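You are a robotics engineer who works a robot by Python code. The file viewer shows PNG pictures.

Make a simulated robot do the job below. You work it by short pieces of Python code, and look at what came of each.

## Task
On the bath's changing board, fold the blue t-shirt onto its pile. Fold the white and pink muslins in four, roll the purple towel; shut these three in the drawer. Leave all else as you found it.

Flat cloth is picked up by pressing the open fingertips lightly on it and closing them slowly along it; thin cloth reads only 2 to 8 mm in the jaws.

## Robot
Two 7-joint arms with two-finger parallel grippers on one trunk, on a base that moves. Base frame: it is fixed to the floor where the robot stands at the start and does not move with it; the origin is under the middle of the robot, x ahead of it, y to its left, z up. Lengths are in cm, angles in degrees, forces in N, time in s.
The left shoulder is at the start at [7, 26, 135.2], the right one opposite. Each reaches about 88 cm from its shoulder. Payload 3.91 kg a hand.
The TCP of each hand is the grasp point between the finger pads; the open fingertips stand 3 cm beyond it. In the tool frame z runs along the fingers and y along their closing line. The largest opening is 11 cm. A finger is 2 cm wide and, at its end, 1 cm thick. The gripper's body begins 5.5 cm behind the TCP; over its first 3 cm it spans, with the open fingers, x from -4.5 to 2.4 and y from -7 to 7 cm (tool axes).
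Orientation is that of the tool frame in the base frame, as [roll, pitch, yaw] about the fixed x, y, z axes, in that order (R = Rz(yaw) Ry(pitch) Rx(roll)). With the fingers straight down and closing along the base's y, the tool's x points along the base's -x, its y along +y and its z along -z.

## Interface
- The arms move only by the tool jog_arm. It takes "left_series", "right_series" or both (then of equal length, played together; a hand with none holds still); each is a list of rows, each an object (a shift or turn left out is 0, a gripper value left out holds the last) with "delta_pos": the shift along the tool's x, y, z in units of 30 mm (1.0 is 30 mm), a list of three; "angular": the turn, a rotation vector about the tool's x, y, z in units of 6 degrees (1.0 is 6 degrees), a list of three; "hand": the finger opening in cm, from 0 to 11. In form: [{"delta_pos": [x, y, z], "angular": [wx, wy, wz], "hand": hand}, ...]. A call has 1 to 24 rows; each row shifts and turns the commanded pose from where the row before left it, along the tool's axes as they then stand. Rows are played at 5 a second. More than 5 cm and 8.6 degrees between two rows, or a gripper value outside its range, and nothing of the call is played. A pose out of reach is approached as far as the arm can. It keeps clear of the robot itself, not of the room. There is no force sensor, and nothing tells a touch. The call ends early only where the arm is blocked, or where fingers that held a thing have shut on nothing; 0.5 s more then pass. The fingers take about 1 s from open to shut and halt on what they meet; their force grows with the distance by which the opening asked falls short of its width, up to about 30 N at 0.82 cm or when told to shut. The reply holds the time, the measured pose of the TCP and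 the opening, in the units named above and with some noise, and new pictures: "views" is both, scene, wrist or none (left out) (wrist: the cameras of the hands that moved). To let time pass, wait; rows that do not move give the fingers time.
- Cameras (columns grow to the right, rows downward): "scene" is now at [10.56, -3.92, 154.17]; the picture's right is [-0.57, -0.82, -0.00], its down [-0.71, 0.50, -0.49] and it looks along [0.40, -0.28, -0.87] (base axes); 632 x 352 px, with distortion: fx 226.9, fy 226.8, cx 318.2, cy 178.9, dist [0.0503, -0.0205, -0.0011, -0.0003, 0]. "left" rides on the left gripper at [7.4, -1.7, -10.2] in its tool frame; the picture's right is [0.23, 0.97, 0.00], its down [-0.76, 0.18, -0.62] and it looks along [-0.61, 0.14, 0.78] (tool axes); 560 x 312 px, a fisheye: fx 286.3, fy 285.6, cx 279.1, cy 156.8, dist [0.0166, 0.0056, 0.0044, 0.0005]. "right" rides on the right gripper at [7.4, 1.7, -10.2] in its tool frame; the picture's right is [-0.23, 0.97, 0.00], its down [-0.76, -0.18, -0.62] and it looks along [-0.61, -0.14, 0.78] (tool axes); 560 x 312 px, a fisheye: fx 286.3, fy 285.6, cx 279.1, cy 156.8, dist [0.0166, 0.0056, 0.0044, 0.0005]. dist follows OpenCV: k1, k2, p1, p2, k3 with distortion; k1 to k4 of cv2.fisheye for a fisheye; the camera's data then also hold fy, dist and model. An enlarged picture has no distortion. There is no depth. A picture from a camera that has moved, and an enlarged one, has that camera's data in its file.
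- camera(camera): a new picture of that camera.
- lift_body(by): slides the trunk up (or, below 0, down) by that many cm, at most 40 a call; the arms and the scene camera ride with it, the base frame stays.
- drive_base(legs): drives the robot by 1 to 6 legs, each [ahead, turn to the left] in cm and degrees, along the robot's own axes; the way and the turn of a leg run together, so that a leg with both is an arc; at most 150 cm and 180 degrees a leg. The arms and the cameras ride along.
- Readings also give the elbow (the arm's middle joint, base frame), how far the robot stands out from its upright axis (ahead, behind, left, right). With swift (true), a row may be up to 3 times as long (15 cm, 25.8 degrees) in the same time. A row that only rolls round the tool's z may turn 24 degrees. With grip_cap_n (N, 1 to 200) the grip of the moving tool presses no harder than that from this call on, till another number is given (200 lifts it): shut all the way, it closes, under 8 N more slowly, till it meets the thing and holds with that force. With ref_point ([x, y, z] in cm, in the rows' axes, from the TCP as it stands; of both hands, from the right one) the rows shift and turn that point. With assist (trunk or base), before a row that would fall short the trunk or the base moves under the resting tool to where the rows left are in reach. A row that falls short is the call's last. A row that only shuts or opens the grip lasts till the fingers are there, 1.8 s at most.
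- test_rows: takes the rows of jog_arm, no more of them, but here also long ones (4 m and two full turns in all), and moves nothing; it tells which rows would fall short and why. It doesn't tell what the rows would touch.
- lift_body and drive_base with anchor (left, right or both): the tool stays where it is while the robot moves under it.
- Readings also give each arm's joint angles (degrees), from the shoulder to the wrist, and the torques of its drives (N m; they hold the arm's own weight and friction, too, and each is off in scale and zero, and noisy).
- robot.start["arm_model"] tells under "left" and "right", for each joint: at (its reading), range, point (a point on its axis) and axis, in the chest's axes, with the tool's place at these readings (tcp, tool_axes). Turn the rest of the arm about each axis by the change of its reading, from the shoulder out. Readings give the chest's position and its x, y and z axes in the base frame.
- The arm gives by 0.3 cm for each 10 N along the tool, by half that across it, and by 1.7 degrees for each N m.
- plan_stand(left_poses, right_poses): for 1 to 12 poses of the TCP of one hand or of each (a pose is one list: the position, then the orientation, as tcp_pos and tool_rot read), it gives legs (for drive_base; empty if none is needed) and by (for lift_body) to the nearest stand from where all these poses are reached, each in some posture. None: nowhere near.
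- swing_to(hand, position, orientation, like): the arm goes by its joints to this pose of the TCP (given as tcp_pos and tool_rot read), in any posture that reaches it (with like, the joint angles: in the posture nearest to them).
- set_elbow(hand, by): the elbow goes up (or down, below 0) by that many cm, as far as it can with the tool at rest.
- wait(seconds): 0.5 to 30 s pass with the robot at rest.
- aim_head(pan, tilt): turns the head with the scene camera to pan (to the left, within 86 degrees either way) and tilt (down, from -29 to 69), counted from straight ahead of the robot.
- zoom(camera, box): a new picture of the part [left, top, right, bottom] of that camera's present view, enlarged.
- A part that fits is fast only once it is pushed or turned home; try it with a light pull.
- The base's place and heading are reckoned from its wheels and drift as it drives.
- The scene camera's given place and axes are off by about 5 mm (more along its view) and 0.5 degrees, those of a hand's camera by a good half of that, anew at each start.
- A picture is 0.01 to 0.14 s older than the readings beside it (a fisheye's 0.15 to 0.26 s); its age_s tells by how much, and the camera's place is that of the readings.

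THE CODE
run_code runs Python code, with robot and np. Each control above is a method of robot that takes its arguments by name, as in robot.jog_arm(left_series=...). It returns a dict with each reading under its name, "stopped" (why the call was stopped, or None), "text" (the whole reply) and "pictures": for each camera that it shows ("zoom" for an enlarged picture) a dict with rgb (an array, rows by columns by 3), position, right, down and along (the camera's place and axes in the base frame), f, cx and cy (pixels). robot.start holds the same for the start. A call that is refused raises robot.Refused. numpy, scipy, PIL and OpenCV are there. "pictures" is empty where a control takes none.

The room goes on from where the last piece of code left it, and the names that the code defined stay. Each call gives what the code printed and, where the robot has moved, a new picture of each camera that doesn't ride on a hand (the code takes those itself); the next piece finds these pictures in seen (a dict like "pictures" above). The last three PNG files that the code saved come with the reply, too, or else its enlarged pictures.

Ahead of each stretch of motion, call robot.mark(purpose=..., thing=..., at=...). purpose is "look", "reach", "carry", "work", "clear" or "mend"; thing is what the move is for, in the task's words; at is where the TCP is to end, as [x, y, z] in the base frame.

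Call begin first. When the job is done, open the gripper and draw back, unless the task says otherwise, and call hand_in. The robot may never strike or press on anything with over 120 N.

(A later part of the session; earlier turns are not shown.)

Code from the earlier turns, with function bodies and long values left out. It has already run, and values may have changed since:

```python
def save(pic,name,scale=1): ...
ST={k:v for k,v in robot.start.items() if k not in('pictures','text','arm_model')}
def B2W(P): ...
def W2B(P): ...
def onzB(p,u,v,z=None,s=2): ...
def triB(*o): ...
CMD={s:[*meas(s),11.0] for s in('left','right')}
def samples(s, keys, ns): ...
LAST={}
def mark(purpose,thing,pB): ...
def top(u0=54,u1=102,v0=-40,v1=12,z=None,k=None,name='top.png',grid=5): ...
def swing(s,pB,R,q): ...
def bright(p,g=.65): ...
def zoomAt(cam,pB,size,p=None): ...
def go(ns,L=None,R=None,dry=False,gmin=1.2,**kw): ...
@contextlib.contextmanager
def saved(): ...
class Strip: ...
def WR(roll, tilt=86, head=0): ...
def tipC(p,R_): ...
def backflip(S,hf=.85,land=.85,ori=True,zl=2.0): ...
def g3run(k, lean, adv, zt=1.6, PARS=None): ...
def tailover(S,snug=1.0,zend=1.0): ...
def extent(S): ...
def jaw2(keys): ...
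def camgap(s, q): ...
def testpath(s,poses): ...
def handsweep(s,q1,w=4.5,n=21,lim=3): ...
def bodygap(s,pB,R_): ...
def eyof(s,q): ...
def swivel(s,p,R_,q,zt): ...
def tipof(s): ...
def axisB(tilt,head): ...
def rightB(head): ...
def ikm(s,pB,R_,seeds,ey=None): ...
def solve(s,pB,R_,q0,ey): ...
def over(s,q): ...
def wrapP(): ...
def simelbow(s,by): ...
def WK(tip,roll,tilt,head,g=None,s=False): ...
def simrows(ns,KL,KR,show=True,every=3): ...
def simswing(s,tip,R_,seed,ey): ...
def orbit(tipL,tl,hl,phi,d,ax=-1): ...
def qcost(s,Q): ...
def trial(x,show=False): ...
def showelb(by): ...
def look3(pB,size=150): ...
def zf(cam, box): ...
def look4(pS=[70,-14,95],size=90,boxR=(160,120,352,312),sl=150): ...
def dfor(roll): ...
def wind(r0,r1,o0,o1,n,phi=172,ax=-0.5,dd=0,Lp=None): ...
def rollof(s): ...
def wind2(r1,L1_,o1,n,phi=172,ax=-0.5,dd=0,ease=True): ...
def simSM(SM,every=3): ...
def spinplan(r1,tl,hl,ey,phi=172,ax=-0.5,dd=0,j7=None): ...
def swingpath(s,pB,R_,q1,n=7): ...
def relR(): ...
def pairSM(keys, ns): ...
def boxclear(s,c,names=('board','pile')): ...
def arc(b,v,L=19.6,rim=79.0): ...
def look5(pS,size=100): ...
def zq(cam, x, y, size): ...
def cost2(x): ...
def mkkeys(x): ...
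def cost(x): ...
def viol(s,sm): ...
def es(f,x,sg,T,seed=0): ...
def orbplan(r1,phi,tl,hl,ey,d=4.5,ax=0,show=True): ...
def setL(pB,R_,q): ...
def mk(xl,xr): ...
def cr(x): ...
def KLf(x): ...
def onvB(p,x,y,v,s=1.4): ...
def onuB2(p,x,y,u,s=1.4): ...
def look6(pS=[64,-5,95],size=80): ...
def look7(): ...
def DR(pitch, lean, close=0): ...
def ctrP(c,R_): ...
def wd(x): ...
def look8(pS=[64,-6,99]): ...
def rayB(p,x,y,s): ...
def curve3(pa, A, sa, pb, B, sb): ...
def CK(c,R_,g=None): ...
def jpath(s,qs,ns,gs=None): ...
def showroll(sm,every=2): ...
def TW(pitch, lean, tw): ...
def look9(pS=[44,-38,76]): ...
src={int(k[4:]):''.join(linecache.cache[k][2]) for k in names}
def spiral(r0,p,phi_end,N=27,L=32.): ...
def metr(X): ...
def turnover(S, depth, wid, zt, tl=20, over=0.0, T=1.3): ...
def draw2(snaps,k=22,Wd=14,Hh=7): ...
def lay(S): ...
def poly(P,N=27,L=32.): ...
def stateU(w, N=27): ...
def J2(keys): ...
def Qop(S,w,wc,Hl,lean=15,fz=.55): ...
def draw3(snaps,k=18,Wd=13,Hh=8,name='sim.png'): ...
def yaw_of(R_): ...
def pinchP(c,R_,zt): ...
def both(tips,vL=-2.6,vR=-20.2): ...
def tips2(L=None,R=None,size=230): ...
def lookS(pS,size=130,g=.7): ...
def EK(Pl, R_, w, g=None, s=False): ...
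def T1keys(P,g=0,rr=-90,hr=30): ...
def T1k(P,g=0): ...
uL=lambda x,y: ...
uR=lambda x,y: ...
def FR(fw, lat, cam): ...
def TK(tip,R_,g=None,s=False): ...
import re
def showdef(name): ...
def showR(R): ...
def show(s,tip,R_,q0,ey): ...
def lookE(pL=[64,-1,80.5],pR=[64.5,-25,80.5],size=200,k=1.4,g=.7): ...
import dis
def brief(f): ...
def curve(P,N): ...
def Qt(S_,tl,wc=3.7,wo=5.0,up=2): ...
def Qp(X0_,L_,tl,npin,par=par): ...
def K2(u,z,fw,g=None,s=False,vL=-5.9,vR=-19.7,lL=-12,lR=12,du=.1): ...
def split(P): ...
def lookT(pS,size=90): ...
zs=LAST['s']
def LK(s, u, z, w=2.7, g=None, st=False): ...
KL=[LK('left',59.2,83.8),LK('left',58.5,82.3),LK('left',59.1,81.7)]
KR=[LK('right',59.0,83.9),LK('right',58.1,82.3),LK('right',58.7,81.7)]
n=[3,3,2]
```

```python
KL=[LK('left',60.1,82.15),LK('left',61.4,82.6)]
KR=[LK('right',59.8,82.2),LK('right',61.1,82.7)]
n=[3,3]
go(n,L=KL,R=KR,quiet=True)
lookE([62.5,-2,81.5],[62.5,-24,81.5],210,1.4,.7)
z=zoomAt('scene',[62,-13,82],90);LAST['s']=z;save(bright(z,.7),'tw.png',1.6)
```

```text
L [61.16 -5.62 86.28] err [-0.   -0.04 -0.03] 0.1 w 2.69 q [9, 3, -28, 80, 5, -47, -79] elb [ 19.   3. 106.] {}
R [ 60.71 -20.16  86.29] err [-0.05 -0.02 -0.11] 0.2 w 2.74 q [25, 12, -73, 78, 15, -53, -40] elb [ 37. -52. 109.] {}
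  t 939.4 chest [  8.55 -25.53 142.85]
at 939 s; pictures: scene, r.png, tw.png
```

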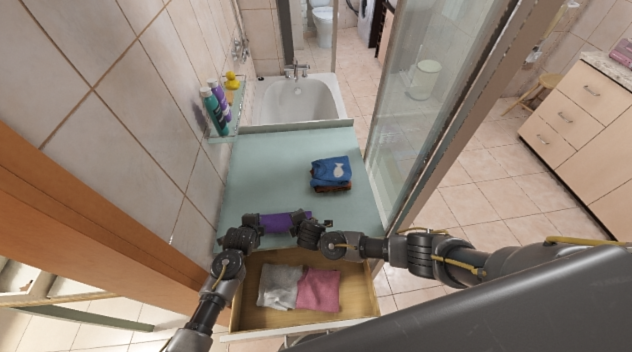

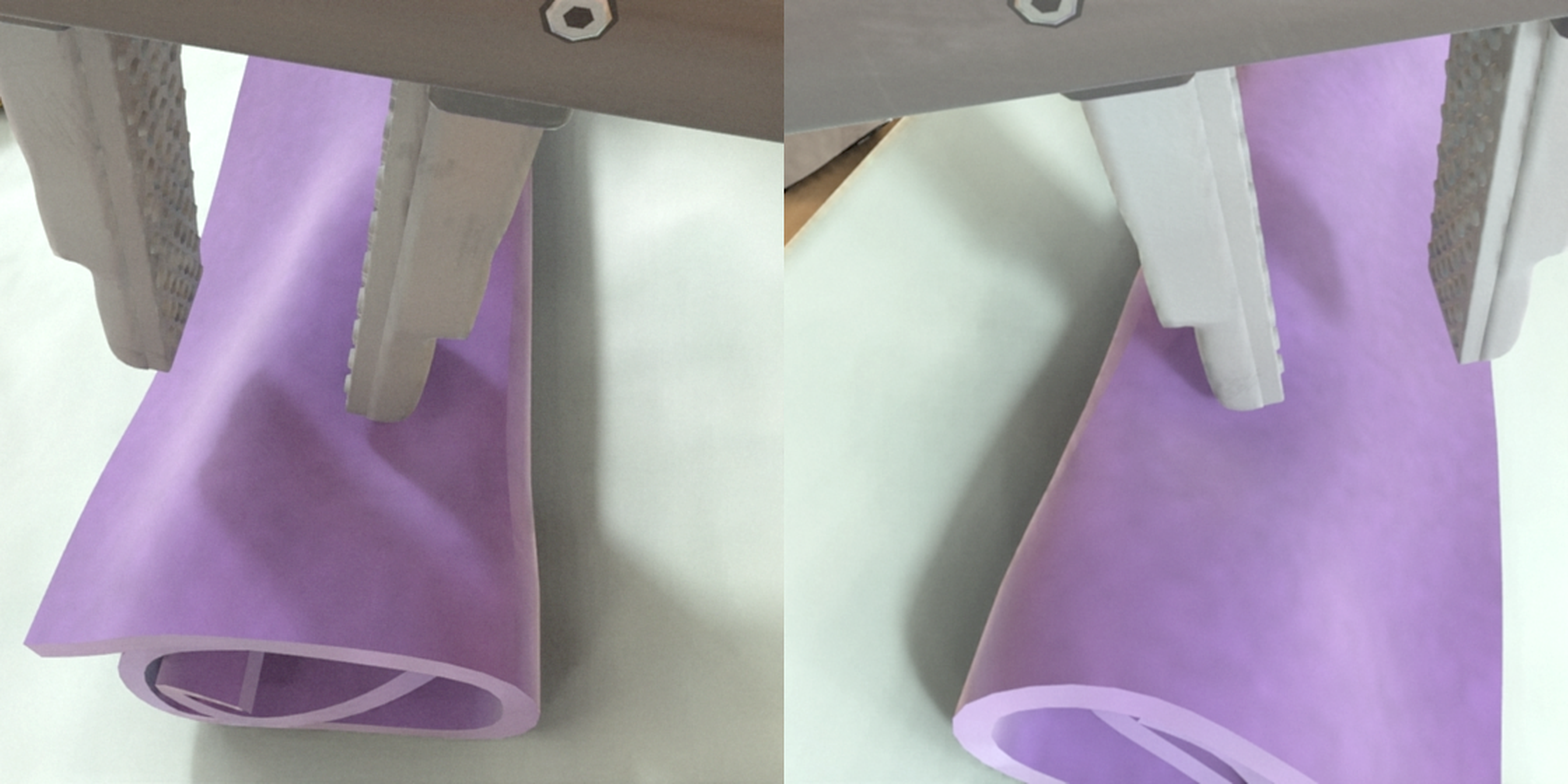

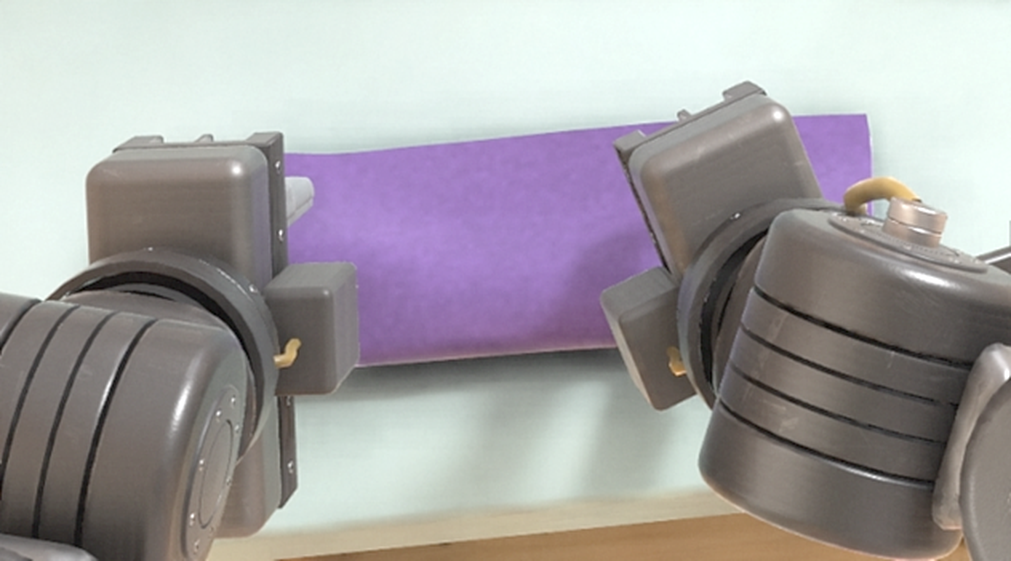

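```python
KL=[LK('left',62.8,83.0),LK('left',63.3,83.9),LK('left',63.2,85.5)]
KR=[LK('right',62.5,83.05),LK('right',63.0,83.9),LK('right',62.9,85.5)]
n=[3,2,2]
go(n,L=KL,R=KR,quiet=True)
lookE([63.5,-2,81.5],[63.5,-24,81.5],190,1.4,.7)
z=zoomAt('scene',[62,-13,82],90);LAST['s']=z;save(bright(z,.7),'tw.png',1.6)
```

```text
L [62.87 -5.6  89.19] err [-0.09 -0.02 -0.02] 0.1 w 2.69 q [11, 2, -27, 82, 4, -52, -80] elb [ 21.   3. 106.] {}
R [ 62.51 -20.15  89.11] err [-0.04 -0.01 -0.09] 0.2 w 2.74 q [27, 13, -69, 82, 11, -56, -40] elb [ 38. -53. 110.] {}
  t 941.2 chest [  8.54 -25.52 142.9 ]
at 941 s; pictures: scene, r.png, tw.png
```

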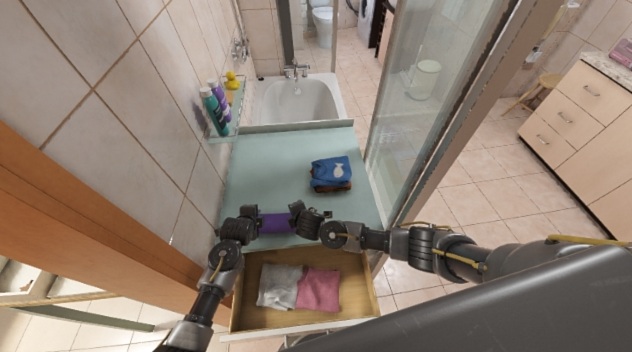

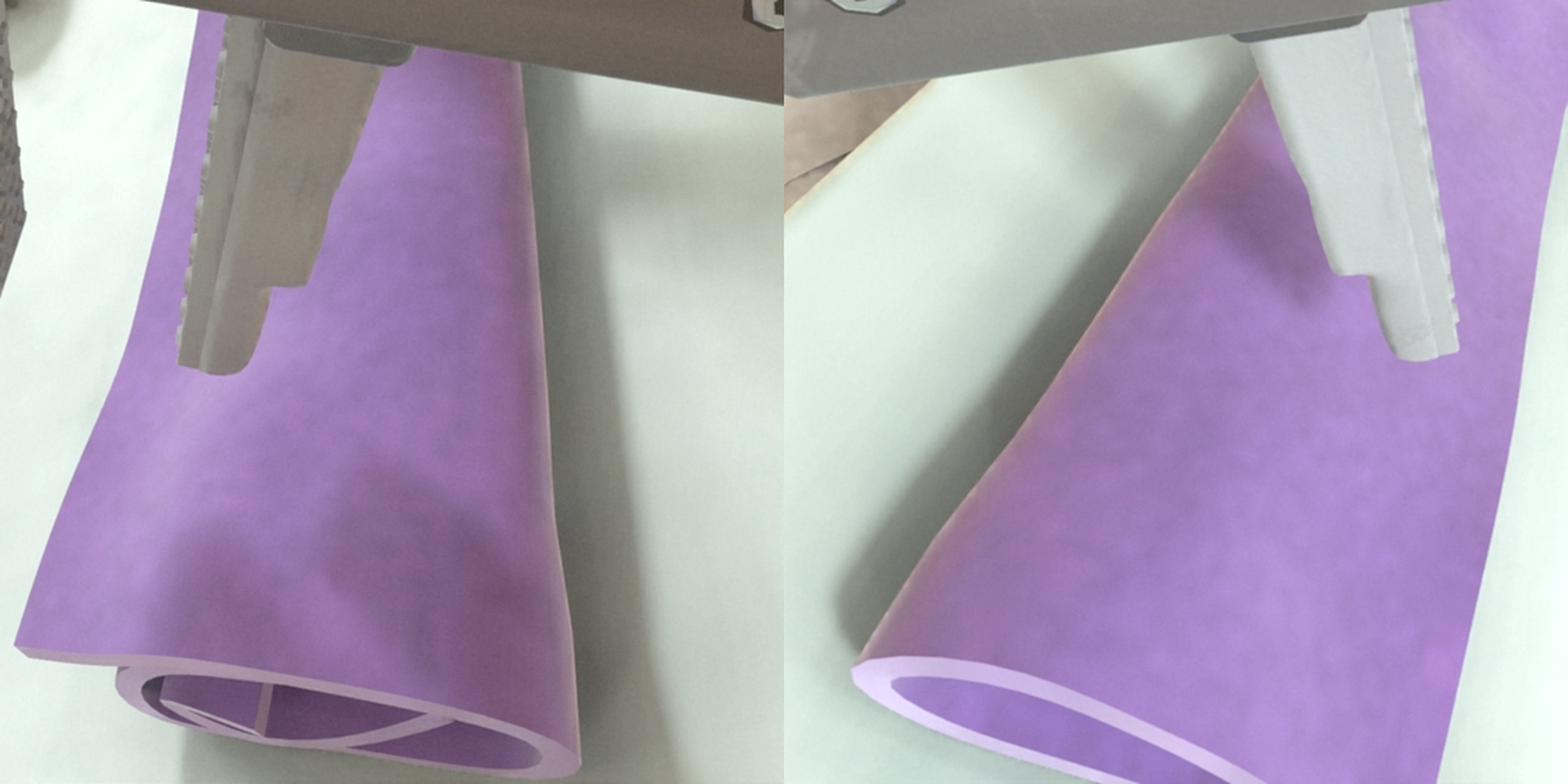

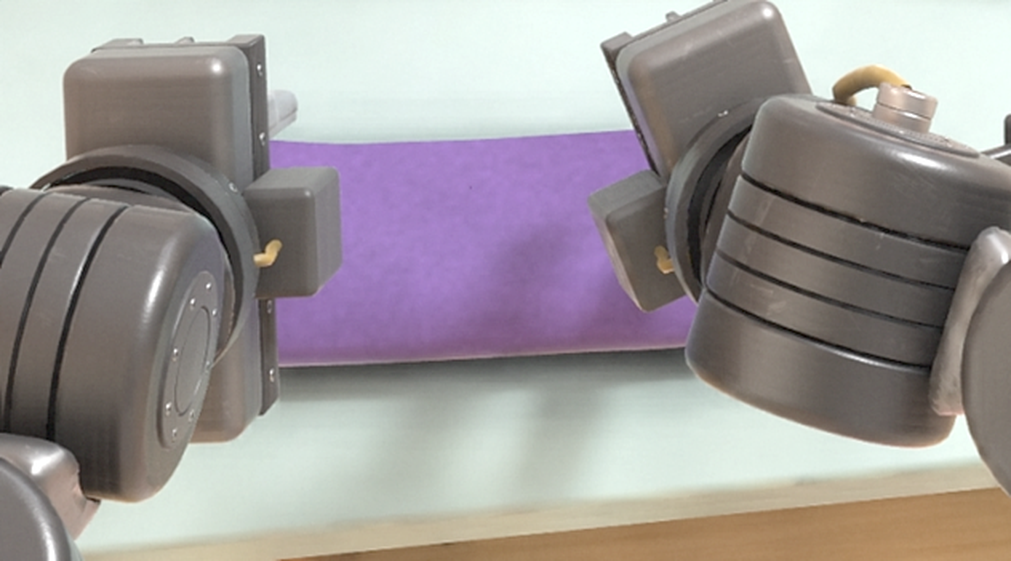

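```python
zs=LAST['s'];a,b=LAST['el'],LAST['er']
print('flap',[onzB(zs,x,y,82,1.6).round(1).tolist() for x,y in[(280,141),(450,140),(630,131)]],'near',[onzB(zs,x,y,80.8,1.6).round(1).tolist() for x,y in[(290,365),(500,356),(680,346)]])
print('L',[onzB(a,x,y,z,1.4).round(1).tolist() for x,y,z in[(17,650,82),(118,685,81),(580,760,80.8),(450,717,81.2),(263,735,80.6),(160,705,80.8),(400,765,79.8)]])
top(26,72,-50,10,z=69.5)
```

```text
flap [[68.6, -4.8, 82.0], [67.9, -10.9, 82.0], [67.6, -17.4, 82.0]] near [[60.4, -5.4, 80.8], [60.0, -12.6, 80.8], [59.7, -18.7, 80.8]]
L [[70.1, -2.0, 82.0], [68.4, -1.7, 81.0], [60.6, -1.0, 80.8], [62.1, -1.4, 81.2], [65.5, -1.1, 80.6], [67.5, -1.5, 80.8], [63.6, -1.0, 79.8]]
at 941 s; pictures: top.png
```

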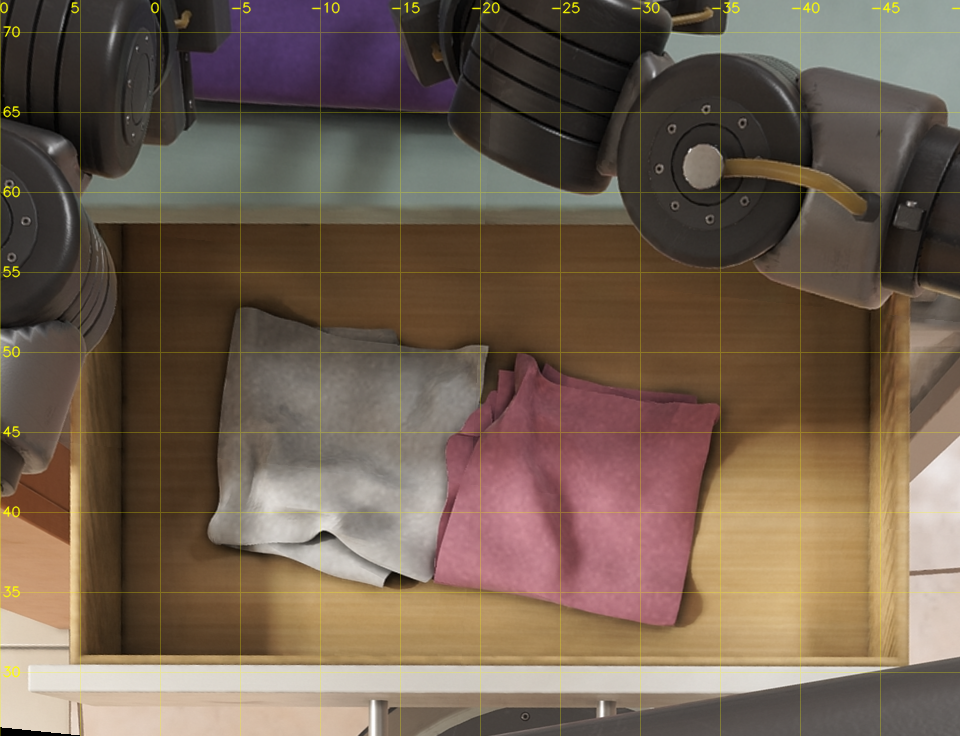

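```python
HL=(np.array([64.6,-5.6,86.0]),FR(12,-12,1));HR=(np.array([64.3,-20.3,86.0]),FR(12,12,-1))
qHL,e=solve('left',tipC(*HL),HL[1],[30,-10,-14,50,5,-70,-86],22);print(e)
qHR,e=solve('right',tipC(*HR),HR[1],[30,-7,-32,50,2,-70,-68],21);print(e)
def K3(u,z,fw,dv,lL=-12,lR=12,g=None,s=False): return K2(u,z,fw,g,s,vL=-6.1+dv,vR=-19.7+dv,lL=lL,lR=lR,du=-.3)
with saved():
    swingpath('left',tipC(*HL),HL[1],qHL,3);handsweep('left',qHL,2.7)
    ST['left_joint angles']=qHL.tolist();CMD['left'][0],CMD['left'][1]=B2W(tipC(*HL)),HL[1]
    swingpath('right',tipC(*HR),HR[1],qHR,3);handsweep('right',qHR,2.7)
    ST['right_joint angles']=qHR.tolist();CMD['right'][0],CMD['right'][1]=B2W(tipC(*HR)),HR[1]
    simrows([8],*split([K3(64.2,80.3,2,0,g=1.5)]),every=8)
    P=[K3(63,84.5,18,-1,-14,15),K3(56,85.5,34,-5,-18,22),K3(50.5,83,40,-8,-20,26),K3(50,75,40,-9,-20,22),K3(55,70.3,40,-9,-18,16)];n=[4,5,4,5,5]
    KL,KR=split(P)
    print([round(float(boxclear('right',c,['board','dfloor','dright'])),1) for c in samples('right',KR,n)]);print([round(float(boxclear('left',c,['board','dfloor','wall'])),1) for c in samples('left',KL,n)])
    simrows(n,KL,KR,every=3)
```

```text
0.00025393786499042226
0.000361370990553664
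[ 25.  -6.  -1.  64. -36. -76. -62.] [ 30.   1. 110.] {'wall': (4.1, 9)}
   [64.8, -5.7, 86.9] d14.4 ax4.3 m6 g6.7
   [65.7, -4.8, 85.5] d15.2 ax3.8 m5 g8.0
   [64.6, -5.6, 86.0] d14.9 ax5.8 m5 g8.0
 sweep {} other arm 6.7
[ 21.  -6. -19.  71. -23. -75. -39.] [ 35. -42. 109.] {}
   [64.4, -19.3, 86.9] d14.8 ax5.8 m14 g8.0
   [66.9, -19.3, 87.8] d14.9 ax5.5 m8 g8.0
   [64.3, -20.3, 86.0] d16.0 ax6.9 m3 g8.0
 sweep {} other arm 7.8
   7 L[35, -6, -5, 36, -27, -68, -67] m6 el[36, 1, 114] R[28, -9, -13, 48, -23, -69, -43] m2 el[39, -40, 111] d15.0 ax6.8 gap8.0 arm9.5
   {'left': (0.0, {}), 'right': (0.0, {})} steps [(0.9, 1.6), (0.9, 1.6)]
[1.3, 2.7, 4.0, 4.8, 5.1, 5.2, 5.3, 5.3, 5.4, 5.6, 5.5, 5.3, 5.1, 4.3, 3.5, 3.4, 3.4, 3.6, 3.5, 2.7, 2.3, 1.5, 0.6]
[1.1, 2.3, 3.4, 4.0, 4.2, 4.4, 4.5, 4.6, 4.6, 4.6, 5.0, 5.3, 5.3, 5.0, 4.2, 3.7, 3.6, 3.6, 3.2, 2.5, 2.0, 1.2, 0.5]
   2 L[23, -5, -4, 63, -34, -70, -62] m5 el[29, 1, 109] R[18, -4, -22, 71, -21, -69, -39] m3 el[33, -44, 108] d15.0 ax7.0 gap8.0 arm10.0
   5 L[12, -2, -9, 80, -31, -63, -62] m4 el[22, 1, 107] R[11, 5, -34, 86, -10, -63, -38] m8 el[30, -50, 106] d15.1 ax7.2 gap8.0 arm10.8
   8 L[1, 2, -19, 92, -20, -55, -65] m6 el[14, 2, 105] R[5, 15, -48, 97, 9, -55, -42] m14 el[26, -57, 106] d15.1 ax7.4 gap8.0 arm11.4
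  11 L[-7, 4, -27, 95, -6, -45, -72] m8 el[9, 2, 105] R[-2, 20, -56, 100, 23, -45, -49] m17 el[22, -60, 107] d15.1 ax7.5 gap8.0 arm11.9
  14 L[-8, 3, -29, 88, -3, -37, -75] m7 el[9, 1, 105] R[-3, 20, -57, 93, 24, -37, -48] m17 el[22, -60, 106] d15.1 ax7.5 gap8.0 arm11.7
  17 L[-5, 1, -29, 75, -2, -27, -75] m6 el[10, 1, 105] R[-2, 16, -57, 80, 25, -30, -46] m14 el[22, -58, 106] d15.1 ax7.5 gap8.0 arm11.3
  20 L[1, -2, -29, 60, -1, -20, -76] m4 el[15, -1, 105] R[2, 11, -56, 68, 24, -27, -44] m11 el[24, -54, 105] d15.1 ax7.3 gap8.0 arm10.5
  22 L[6, -4, -28, 51, -1, -16, -76] m2 el[18, -1, 106] R[5, 9, -55, 60, 23, -25, -43] m9 el[25, -52, 105] d15.0 ax7.1 gap8.0 arm10.0
   {'left': (0.01, {'board': (1.1, 13)}), 'right': (0.01, {'board': (1.4, 14)})} steps [(2.1, 4.7), (2.1, 4.7)]
at 941 s; pictures: none, as the robot has not moved
```

```python
mark('reach','purple towel',tipC(*HL))
swing('left',tipC(*HL),HL[1],qHL)
mark('reach','purple towel',tipC(*HR))
swing('right',tipC(*HR),HR[1],qHR)
lookE([64.5,-2,81.5],[64,-24,81.5],230,1.4,.7)
z=zoomAt('scene',[64,-13,82],90);LAST['s']=z;save(bright(z,.7),'tw.png',1.6)
```

```text
L [64.02 -5.01 88.88] err [ 0.03 -0.02  0.01] 0.3 w 2.69 q [25, -6, -1, 64, -36, -76, -62] elb [ 30.   1. 110.] {}
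R [ 62.54 -20.14  89.07] err [-0.01 -0.   -0.13] 0.2 w 2.74 q [27, 13, -70, 82, 11, -56, -40] elb [ 38. -53. 110.] {}
  t 942.6 chest [  8.58 -25.53 142.9 ]
L [64.03 -5.   88.86] err [ 0.04 -0.01 -0.01] 0.3 w 2.69 q [25, -6, -1, 64, -36, -76, -62] elb [ 30.   1. 110.] {}
R [ 63.73 -20.87  88.83] err [ 0.04  0.04 -0.04] 0.3 w 2.74 q [20, -6, -19, 71, -22, -75, -40] elb [ 35. -42. 109.] {}
  t 944.7 chest [  8.57 -25.51 142.84]
at 945 s; pictures: scene, r.png, tw.png
```

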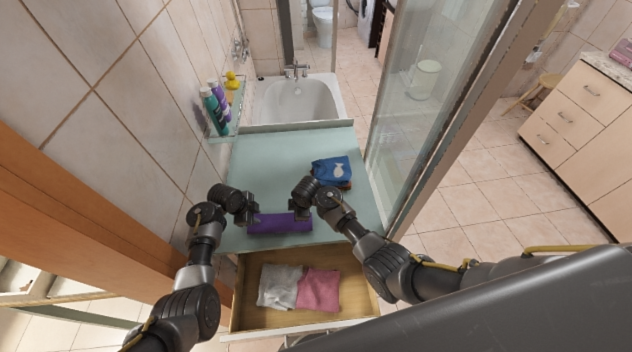

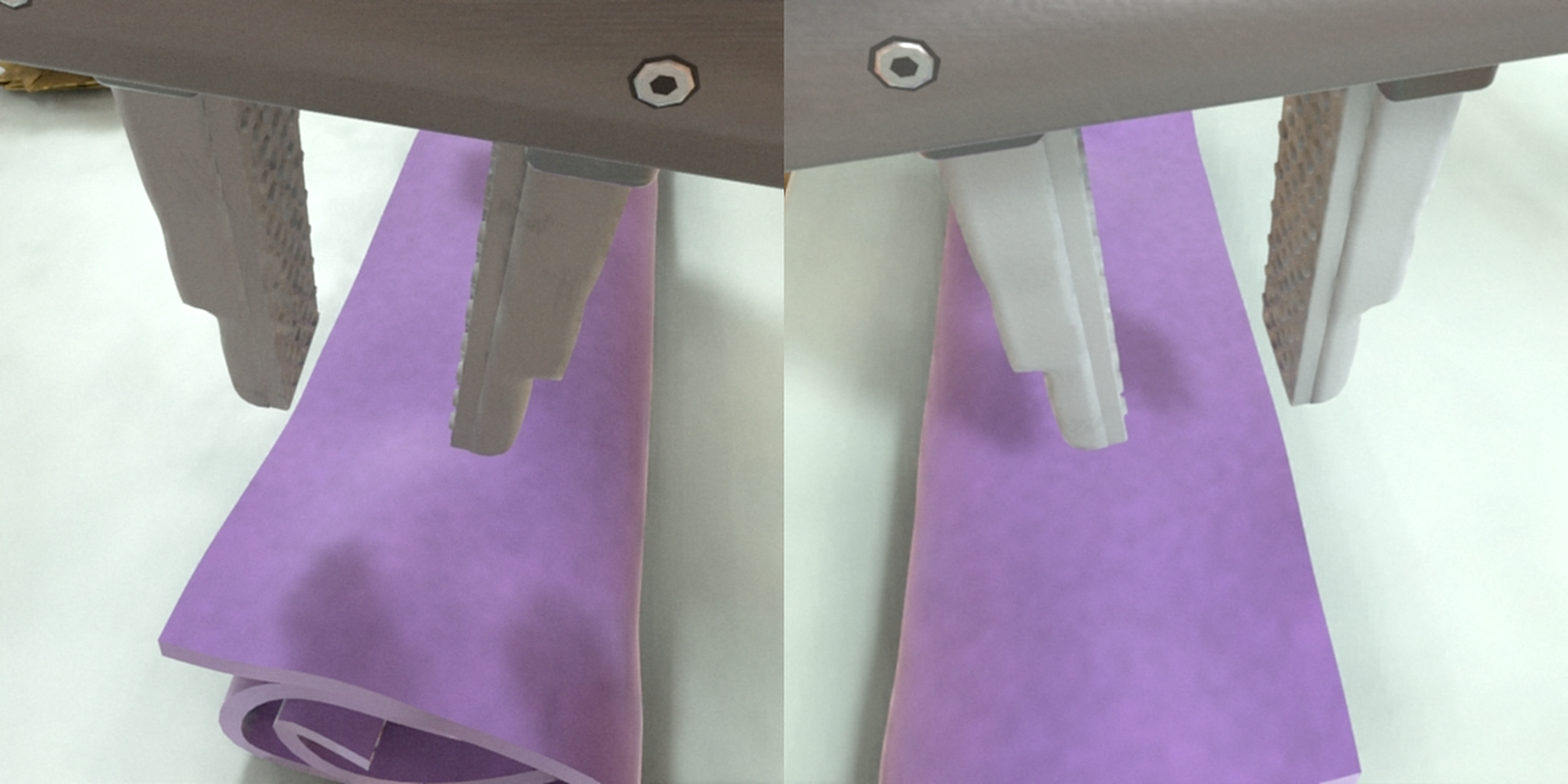

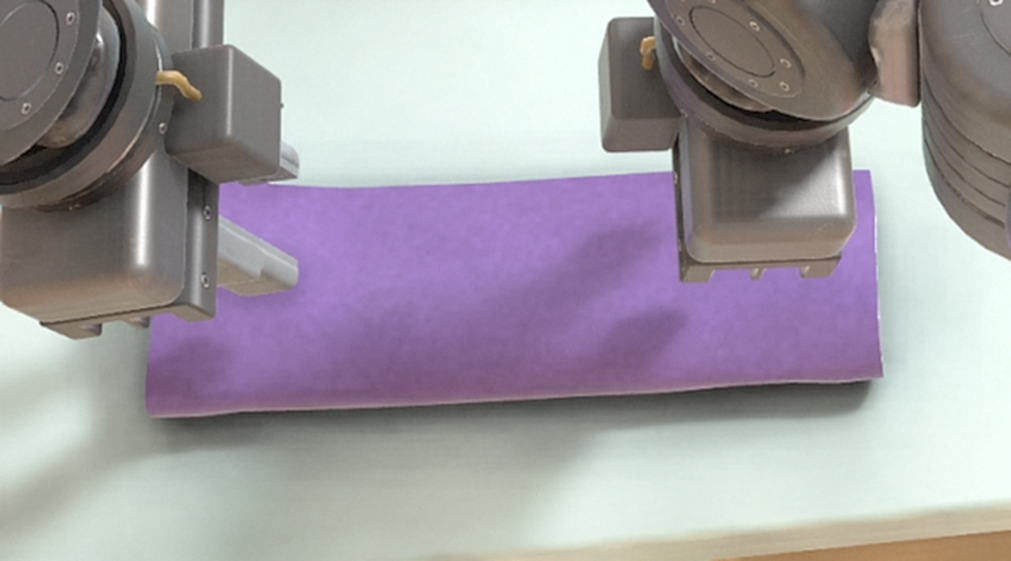

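```python
import types
class NPs:
    def __getattr__(s,k): return getattr(np,k)
    def arctan2(s,y,x): return y
class Strip2(Strip): pass
Strip2.run=types.FunctionType(Strip.run.__code__,{**Strip.run.__globals__,'np':NPs()},'run',Strip.run.__defaults__)
def spiral(r0,p,L=32,N=21,end=-90):
    th=np.linspace(0,30,6000);r=r0+p*th/2/np.pi;P=np.c_[r*np.cos(-th),r*np.sin(-th)];pts=[P[0]];l=L/(N-1)
    for q in P:
        if np.linalg.norm(q-pts[-1])>=l: pts.append(q)
        if len(pts)==N: break
    X=np.array(pts);a=np.radians(end)-np.arctan2(X[-1,1],X[-1,0]);X=X@np.array([[np.cos(a),np.sin(a)],[-np.sin(a),np.cos(a)]]);X[:,1]+=.3-X[:,1].min();return X
def meas2(X):
    E=np.diff(X,axis=0);a=np.unwrap(np.arctan2(E[:,1],E[:,0]));D=X-X.mean(0);w=np.unwrap(np.arctan2(D[:,1],D[:,0]));ev=np.sqrt(np.linalg.eigvalsh(np.cov(D.T)))
    return 'turn %.2f wind %.2f w %.1f h %.1f pca %.2f'%(abs(a[-1]-a[0])/2/np.pi,abs(w[-1]-w[0])/2/np.pi,np.ptp(X[:,0]),np.ptp(X[:,1]),ev[0]/ev[1])
par2=[[1.1,.4,.5,1.2],[1.3,.4,.5,1.2],[1.3,.8,.6,1.2],[1.6,.5,.5,1.2]]
sn=[]
for cls in (Strip,Strip2):
  for r0,p,end in[(.9,.65,-130),(1.3,.8,-130)]:
    S_=cls(spiral(r0,p,end=end),par2,L=32,t=.5);sn.append((S_.X.copy(),None));S_.run(1.5);sn+=S_.snaps
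    print(cls.__name__,r0,meas2(sn[-2][0][0]),'->',[meas2(x) for x in S_.X])
draw3(sn,k=13,Wd=14,Hh=8)
```

```text
Strip 0.9 turn 2.70 wind 2.86 w 4.7 h 5.1 pca 0.92 -> ['turn 2.58 wind 2.90 w 5.7 h 3.2 pca 0.64', 'turn 2.58 wind 2.90 w 5.7 h 3.2 pca 0.64', 'turn 2.58 wind 2.90 w 5.7 h 3.3 pca 0.64', 'turn 2.58 wind 2.90 w 5.7 h 3.2 pca 0.64']
Strip 1.3 turn 2.21 wind 2.40 w 5.3 h 5.7 pca 0.92 -> ['turn 2.00 wind 2.41 w 6.8 h 3.1 pca 0.49', 'turn 1.98 wind 1.41 w 6.9 h 2.4 pca 0.37', 'turn 1.98 wind 1.41 w 7.1 h 2.4 pca 0.38', 'turn 2.00 wind 2.38 w 7.0 h 2.8 pca 0.49']
Strip2 0.9 turn 2.70 wind 2.86 w 4.7 h 5.1 pca 0.92 -> ['turn 2.58 wind 2.90 w 5.7 h 3.2 pca 0.64', 'turn 2.58 wind 2.90 w 5.6 h 3.2 pca 0.64', 'turn 2.58 wind 2.90 w 5.7 h 3.2 pca 0.64', 'turn 2.58 wind 2.90 w 5.6 h 3.2 pca 0.64']
Strip2 1.3 turn 2.21 wind 2.40 w 5.3 h 5.7 pca 0.92 -> ['turn 2.00 wind 2.40 w 6.7 h 3.1 pca 0.49', 'turn 2.00 wind 2.41 w 6.8 h 3.1 pca 0.49', 'turn 1.97 wind 1.41 w 7.1 h 2.4 pca 0.38', 'turn 1.99 wind 1.41 w 7.0 h 2.4 pca 0.37']
at 945 s; pictures: sim.png
```

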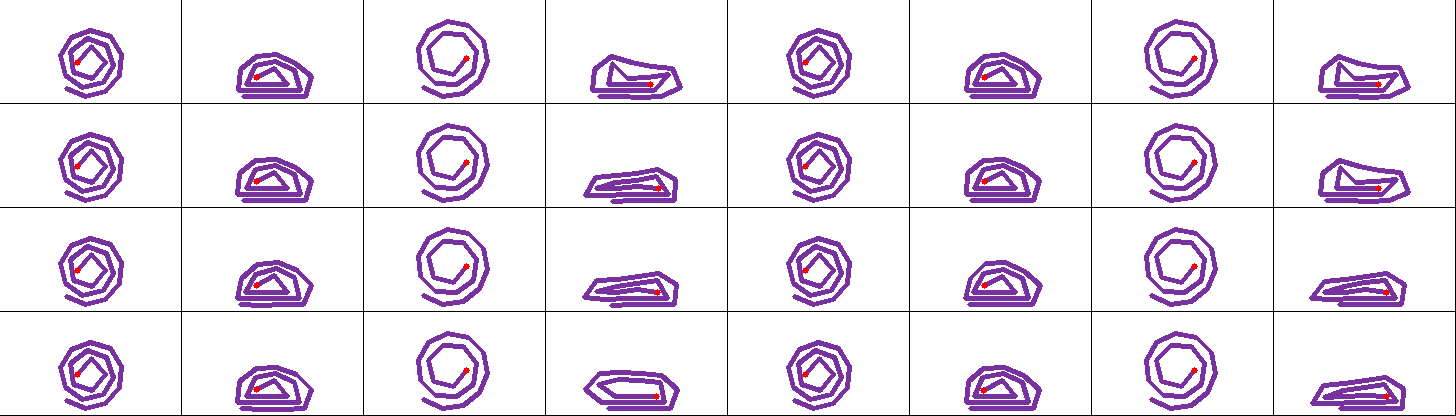

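```python
l=1.6
def chain(angs,z0=.27,N=21):
    a=np.radians(list(angs)+[angs[-1]]*(N-1-len(angs)));X=np.vstack([[0,0],np.cumsum(l*np.c_[np.cos(a),np.sin(a)],0)]);X[:,1]+=z0-X[-1,1];return X
par3=[[1.0,.5,.5,1.2],[1.2,.5,.5,1.2],[1.35,.5,.5,1.2],[1.35,.9,.6,1.2],[1.55,.5,.5,1.2]]
inits={'hem2':chain([180,180+20,360]),'hem3':chain([180,180,200,360]),'loop22':chain([0,0,160,180+5,270+45,360]),'loop23':chain([0,10,150,190,270+20,360]),'loop12':chain([0,160,185,315,360])}
sn=[]
for cls in (Strip,Strip2):
  for k,X in inits.items():
    S_=cls(X,par3,L=32,t=.5);S_.run(1.0)
    if cls is Strip: sn.append((np.repeat(X[None],5,0),None))
    sn+=S_.snaps
draw3(sn,k=10,Wd=12,Hh=6)
```

```text
at 945 s; pictures: sim.png
```

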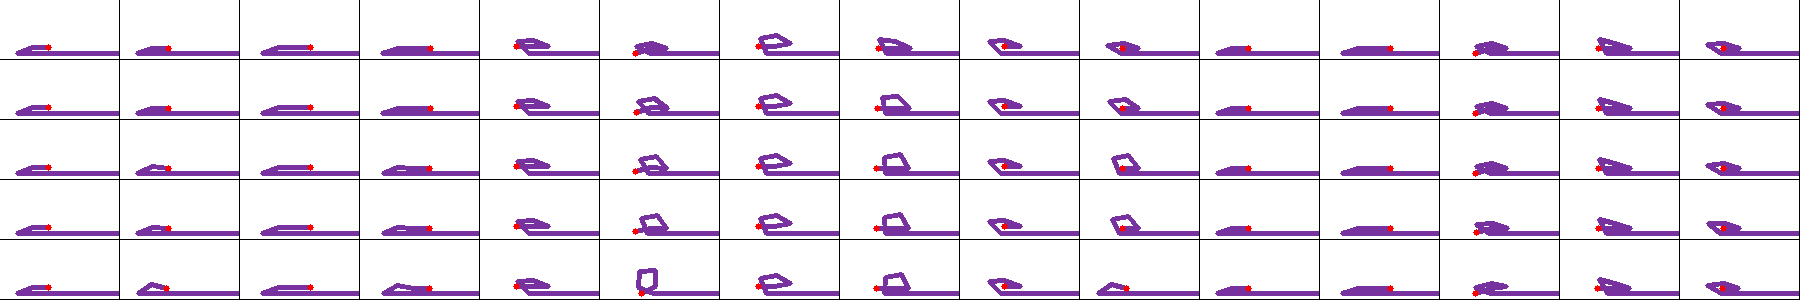

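```python
zs=LAST['s'];a,b=LAST['el'],LAST['er']
print('R flap corner',triB((zs,870,170,1.6),(b,1360-784,772,1.4)))
print('flap',[onzB(zs,x,y,82.2,1.6).round(1).tolist() for x,y in[(225,182),(280,183),(350,188),(500,182),(670,173),(870,170)]],'near',[onzB(zs,x,y,80.9,1.6).round(1).tolist() for x,y in[(148,415),(280,408),(500,399),(720,383),(880,378)]])
for z in (81.5,82.2,83): print(z,'L cam edge',[onzB(a,x,y,z,1.4).round(1).tolist() for x,y in[(160,640),(275,445),(315,350),(420,130)]],'R cam edge',[onzB(b,x-784,y,z,1.4).round(1).tolist() for x,y in[(1360,772),(1290,460),(1250,320),(1193,112)]])
for v in (-.6,-1.2): print(v,[onvB(a,x,y,v,1.4).round(1)[[0,2]].tolist() for x,y in[(280,720),(372,766),(220,715),(300,672),(160,648),(470,783)]])
c=zoomAt('left',[66,-1,81.3],110);LAST['c']=c;save(bright(c,.7),'r.png',1.6)
```

```text
R flap corner (array([ 66.27, -25.94,  83.01]), array([0., 0.]))
flap [[68.8, -2.9, 82.2], [68.5, -4.9, 82.2], [68.0, -7.4, 82.2], [67.7, -12.7, 82.2], [67.4, -18.8, 82.2], [66.7, -25.9, 82.2]] near [[60.7, -0.6, 80.9], [60.4, -5.1, 80.9], [60.0, -12.6, 80.9], [59.7, -20.1, 80.9], [59.3, -25.6, 80.9]]
81.5 L cam edge [[69.3, -2.5, 81.5], [68.5, -7.3, 81.5], [68.4, -10.5, 81.5], [67.6, -21.7, 81.5]] R cam edge [[66.9, -25.5, 81.5], [67.6, -19.0, 81.5], [67.9, -14.3, 81.5], [68.7, -2.9, 81.5]]
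82.2 L cam edge [[68.9, -2.2, 82.2], [68.1, -6.8, 82.2], [68.1, -9.8, 82.2], [67.3, -20.6, 82.2]] R cam edge [[66.6, -25.7, 82.2], [67.3, -19.5, 82.2], [67.6, -15.1, 82.2], [68.3, -4.1, 82.2]]
83 L cam edge [[68.5, -1.8, 83.0], [67.7, -6.2, 83.0], [67.7, -9.1, 83.0], [66.9, -19.2, 83.0]] R cam edge [[66.3, -25.9, 83.0], [66.9, -20.1, 83.0], [67.2, -15.9, 83.0], [67.9, -5.6, 83.0]]
-0.6 [[65.6, 83.8], [64.3, 82.7], [66.6, 83.6], [64.8, 85.6], [67.0, 85.7], [62.8, 82.8]]
-1.2 [[66.2, 82.2], [64.8, 80.8], [67.4, 81.9], [65.4, 84.2], [67.8, 84.2], [63.0, 80.9]]
at 945 s; pictures: r.png
```

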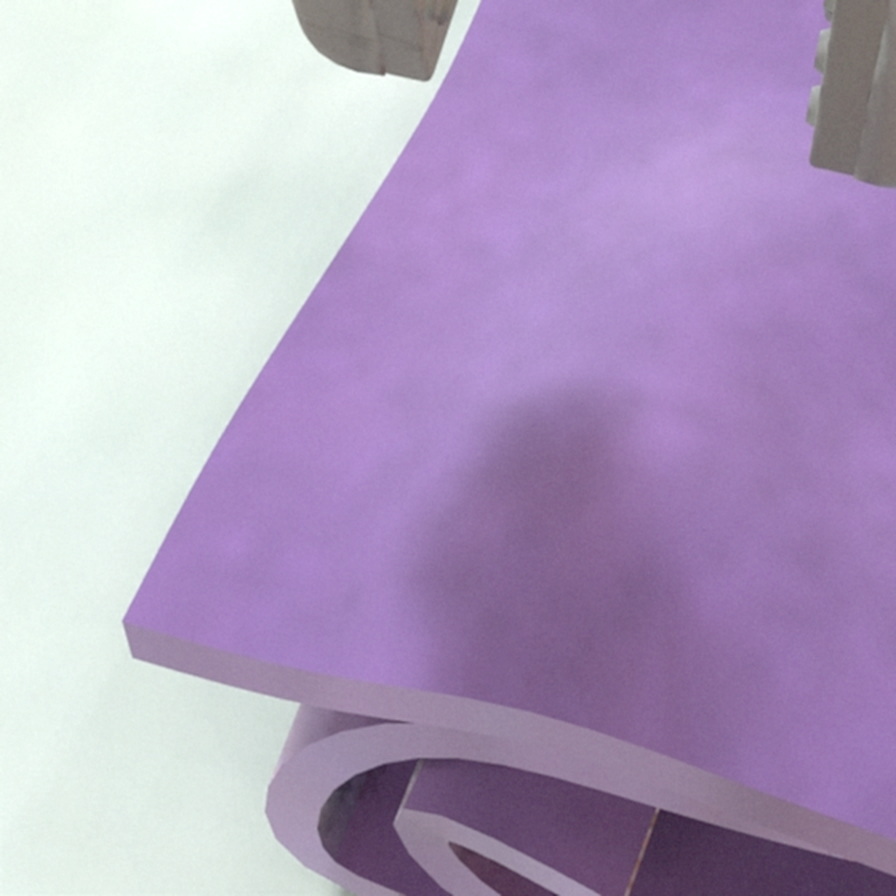

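```python
KL=[TK([64.3,-5.8,85.2],FR(9,-12,1),8.0),TK([64.05,-6.0,83.6],FR(5,-12,1),8.7),TK([64.0,-6.1,80.3],FR(2,-12,1),8.7)]
KR=[TK([63.8,-20.1,85.2],FR(9,12,-1),8.0),TK([63.45,-19.9,83.6],FR(5,12,-1),8.7),TK([63.4,-19.7,80.3],FR(2,12,-1),8.7)]
n=[4,3,4]
with saved(): simrows(n,KL,KR,every=4)
mark('reach','purple towel',KL[-1][0])
go(n,L=KL,R=KR,quiet=True)
PREV=dict(LAST)
lookE([64,-2.5,81.5],[63.5,-23.5,81.5],230,1.4,.75)
```

```text
Traceback (most recent call last):
  File "code609", line 4, in <module>
    with saved(): simrows(n,KL,KR,every=4)
                  ~~~~~~~^^^^^^^^^^^^^^^^^
  File "code400", line 4, in simrows
    Qs[s],e,w=predict(s,SM[s]);o[s]=(round(float(e),2),w)
              ~~~~~~~^^^^^^^^^
  File "code60", line 37, in predict
    Q,Es,EL=chain(s,sm,ch,q);worst={}
            ~~~~~^^^^^^^^^^^
TypeError: chain() takes from 1 to 3 positional arguments but 4 were given
at 945 s; pictures: none, as the robot has not moved
```

```python
ks=list(src.keys()) if isinstance(src,dict) else list(range(len(src)))
for nm in ['chain','show','split','curve','spiral','brief','K2','K3','LK','lookE','lookT','meas2']:
    print(nm,[k for k in ks if re.search(r'^def '+nm+r'\(',src[k],re.M)])
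import linecache
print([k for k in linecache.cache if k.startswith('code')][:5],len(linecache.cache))
showdef('chain');showdef('predict')
```

```text
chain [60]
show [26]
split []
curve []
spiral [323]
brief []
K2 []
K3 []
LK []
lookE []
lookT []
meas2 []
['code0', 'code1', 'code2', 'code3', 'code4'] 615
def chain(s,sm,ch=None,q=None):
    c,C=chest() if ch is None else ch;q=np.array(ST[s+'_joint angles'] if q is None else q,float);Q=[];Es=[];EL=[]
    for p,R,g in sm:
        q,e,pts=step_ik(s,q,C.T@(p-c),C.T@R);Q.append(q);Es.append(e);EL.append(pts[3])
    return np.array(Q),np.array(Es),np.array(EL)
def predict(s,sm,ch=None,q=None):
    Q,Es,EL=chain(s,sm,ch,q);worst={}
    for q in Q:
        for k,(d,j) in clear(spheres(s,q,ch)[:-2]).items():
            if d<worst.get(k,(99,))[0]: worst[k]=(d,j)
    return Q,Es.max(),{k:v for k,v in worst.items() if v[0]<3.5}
at 945 s; pictures: none, as the robot has not moved
```

```python
m=re.search(r'^def chain\(.*?(?=^\S)',src[60]+'\nX',re.S|re.M);exec(m.group(0))
ALL={int(k[4:]):''.join(v[2]) for k,v in linecache.cache.items() if k.startswith('code') and k[4:].isdigit()}
cur=max(ALL);first=[k for k in ALL if 'Both hands' in ALL[k] or 'import inspect\nstatus()' in ALL[k]]
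k0=[k for k in ALL if ALL[k].startswith('import inspect\nstatus()')][0];print(k0,cur)
import ast
def assigned(s):
    o=set()
    try: T=ast.parse(s)
    except: return o
    def walk(n):
        for c in ast.iter_child_nodes(n):
            if isinstance(c,(ast.FunctionDef,ast.ClassDef)): o.add(c.name);continue
            if isinstance(c,(ast.Lambda,ast.ListComp,ast.DictComp,ast.GeneratorExp)): continue
            if isinstance(c,ast.Name) and isinstance(c.ctx,ast.Store): o.add(c.id)
            walk(c)
    walk(T);return o
new=set().union(*[assigned(ALL[k]) for k in ALL if k>=k0])
def gl(code):
    o={i.argval for i in dis.get_instructions(code) if i.opname=='LOAD_GLOBAL'}
    for c in code.co_consts:
        if hasattr(c,'co_code'): o|=gl(c)
    return o
for nm,fn in list(globals().items()):
    if isinstance(fn,types.FunctionType) and fn.__code__.co_filename.startswith('code') and int(fn.__code__.co_filename[4:])<k0:
        x=gl(fn.__code__)&new
        if x: print(nm,x)
```

```text
562 611
predict {'chain'}
tune {'chain'}
simbase {'chain'}
simgo {'chain'}
armcost {'chain'}
trial {'chain'}
cost {'chain'}
cost0 {'chain'}
viol {'chain'}
at 945 s; pictures: none, as the robot has not moved
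```

```python
KL=[TK([64.3,-5.8,85.4],FR(9,-12,1),8.0),TK([64.05,-6.0,83.8],FR(5,-12,1),8.7),TK([64.0,-6.1,80.3],FR(2,-12,1),8.7)]
KR=[TK([63.8,-20.1,85.4],FR(9,12,-1),8.0),TK([63.45,-19.9,83.8],FR(5,12,-1),8.7),TK([63.4,-19.7,80.3],FR(2,12,-1),8.7)]
n=[4,3,4]
with saved(): simrows(n,KL,KR,every=4)
mark('reach','purple towel',KL[-1][0])
go(n,L=KL,R=KR,quiet=True)
PREV=dict(LAST)
lookE([64,-2.5,81.5],[63.5,-23.5,81.5],230,1.4,.75)
```

```text
3 L[27, -7, -1, 60, -36, -78, -62] m5 el[31, 0, 111] R[21, -8, -16, 69, -23, -77, -40] m2 el[35, -41, 109] d15.6 ax6.9 gap8.0 arm10.2
   7 L[31, -6, -2, 49, -32, -75, -64] m5 el[33, 1, 112] R[24, -9, -13, 59, -24, -75, -42] m1 el[36, -40, 110] d15.2 ax6.8 gap8.0 arm9.7
  10 L[35, -6, -4, 37, -28, -69, -67] m6 el[35, 1, 114] R[27, -9, -13, 50, -22, -70, -43] m2 el[38, -40, 111] d15.0 ax6.8 gap8.0 arm9.6
   {'left': (0.01, {}), 'right': (0.01, {})} steps [(1.1, 1.5), (1.1, 1.5)]
L [63.86 -5.45 83.32] err [-0.04  0.03  0.09] 0.2 w 8.74 q [35, -6, -4, 37, -28, -69, -66] elb [ 35.   1. 114.] {}
R [ 63.29 -20.34  83.33] err [-0.01 -0.02  0.1 ] 0.2 w 8.65 q [27, -9, -13, 50, -23, -70, -43] elb [ 38. -40. 111.] {}
  t 947.3 chest [  8.43 -25.55 142.86]
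at 947 s; pictures: scene, r.png
```

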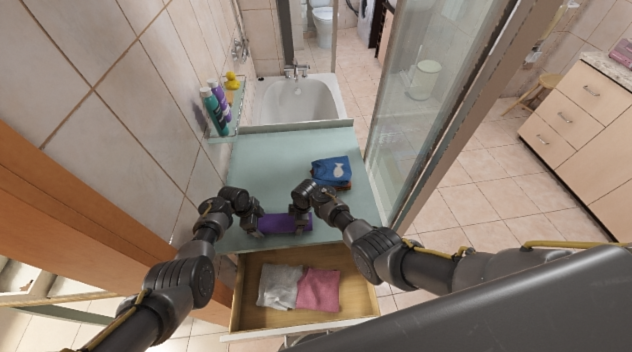

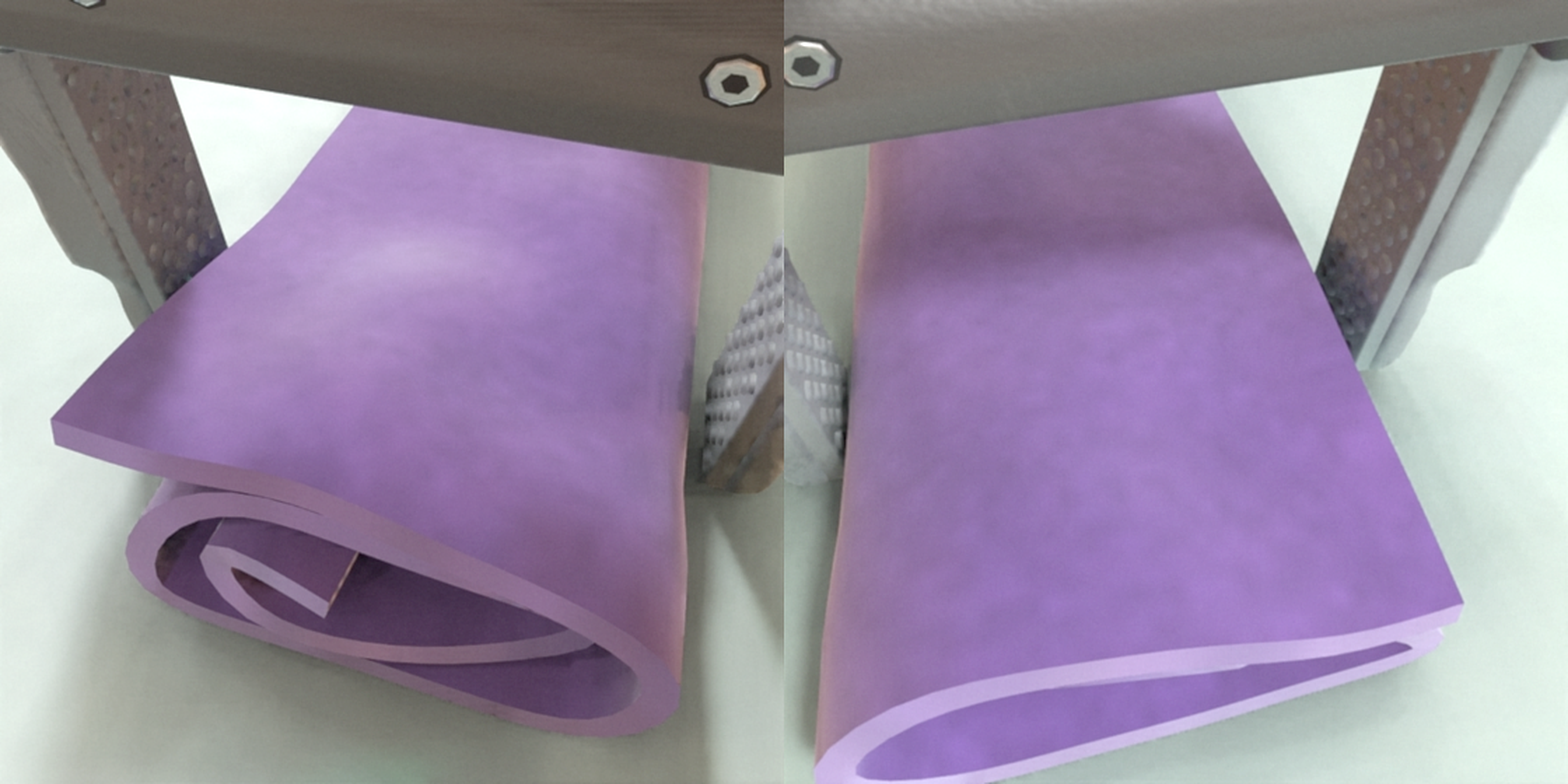

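```python
a0,a=PREV['el'],LAST['el']
for nm,p,q in[('flap',(160,640),(52,420)),('far bend',(220,715),(126,550)),('fold1',(275,727),(201,560)),('hem end',(372,766),(327,612))]:
    print(nm,triB((a0,*p,1.4),(a,*q,1.4)))
print([onzB(a,x,y,79.75,1.4).round(1).tolist() for x,y in[(240,630),(400,680),(540,727)]])
print([onvB(a,x,y,-1,1.4).round(1)[[0,2]].tolist() for x,y in[(52,420),(320,485),(540,585),(680,690),(600,735),(126,550)]])
def K4(z,fw,g,uL=64.0,uR=63.4): return TK([uL,-6.1,z],FR(fw,-12,1),g),TK([uR,-19.7,z],FR(fw,12,-1),g)
KL,KR=split([K4(80.25,2,4.6,63.8,63.4)])
go([7],L=KL,R=KR,quiet=True)
lookE([64,-2.5,82],[63.5,-23.5,82],230,1.4,.75)
z=zoomAt('scene',[64,-13,82],90);LAST['s']=z;save(bright(z,.7),'tw.png',1.6)
```

```text
flap (array([68.21, -1.64, 83.48]), array([0.01, 0.01]))
far bend (array([68.02, -1.71, 80.43]), array([0.01, 0.01]))
fold1 (array([66.48, -1.34, 81.42]), array([0.02, 0.02]))
hem end (array([64.52, -0.89, 81.79]), array([0.01, 0.01]))
[[66.1, -1.3, 79.8], [63.7, -1.1, 79.8], [61.7, -1.0, 79.8]]
[[67.4, 84.5], [64.4, 84.3], [62.0, 83.3], [60.3, 81.7], [61.0, 79.9], [67.2, 82.0]]
L [63.6  -5.51 83.24] err [-0.09 -0.04  0.06] 0.3 w 4.6 q [34, -6, -4, 38, -29, -69, -66] elb [ 35.   1. 114.] {}
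R [ 63.26 -20.29  83.24] err [-0.04  0.04  0.06] 0.1 w 4.58 q [27, -10, -13, 49, -23, -70, -43] elb [ 38. -40. 111.] {}
  t 954.8 chest [  8.46 -25.52 142.84]
at 955 s; pictures: scene, r.png, tw.png
```

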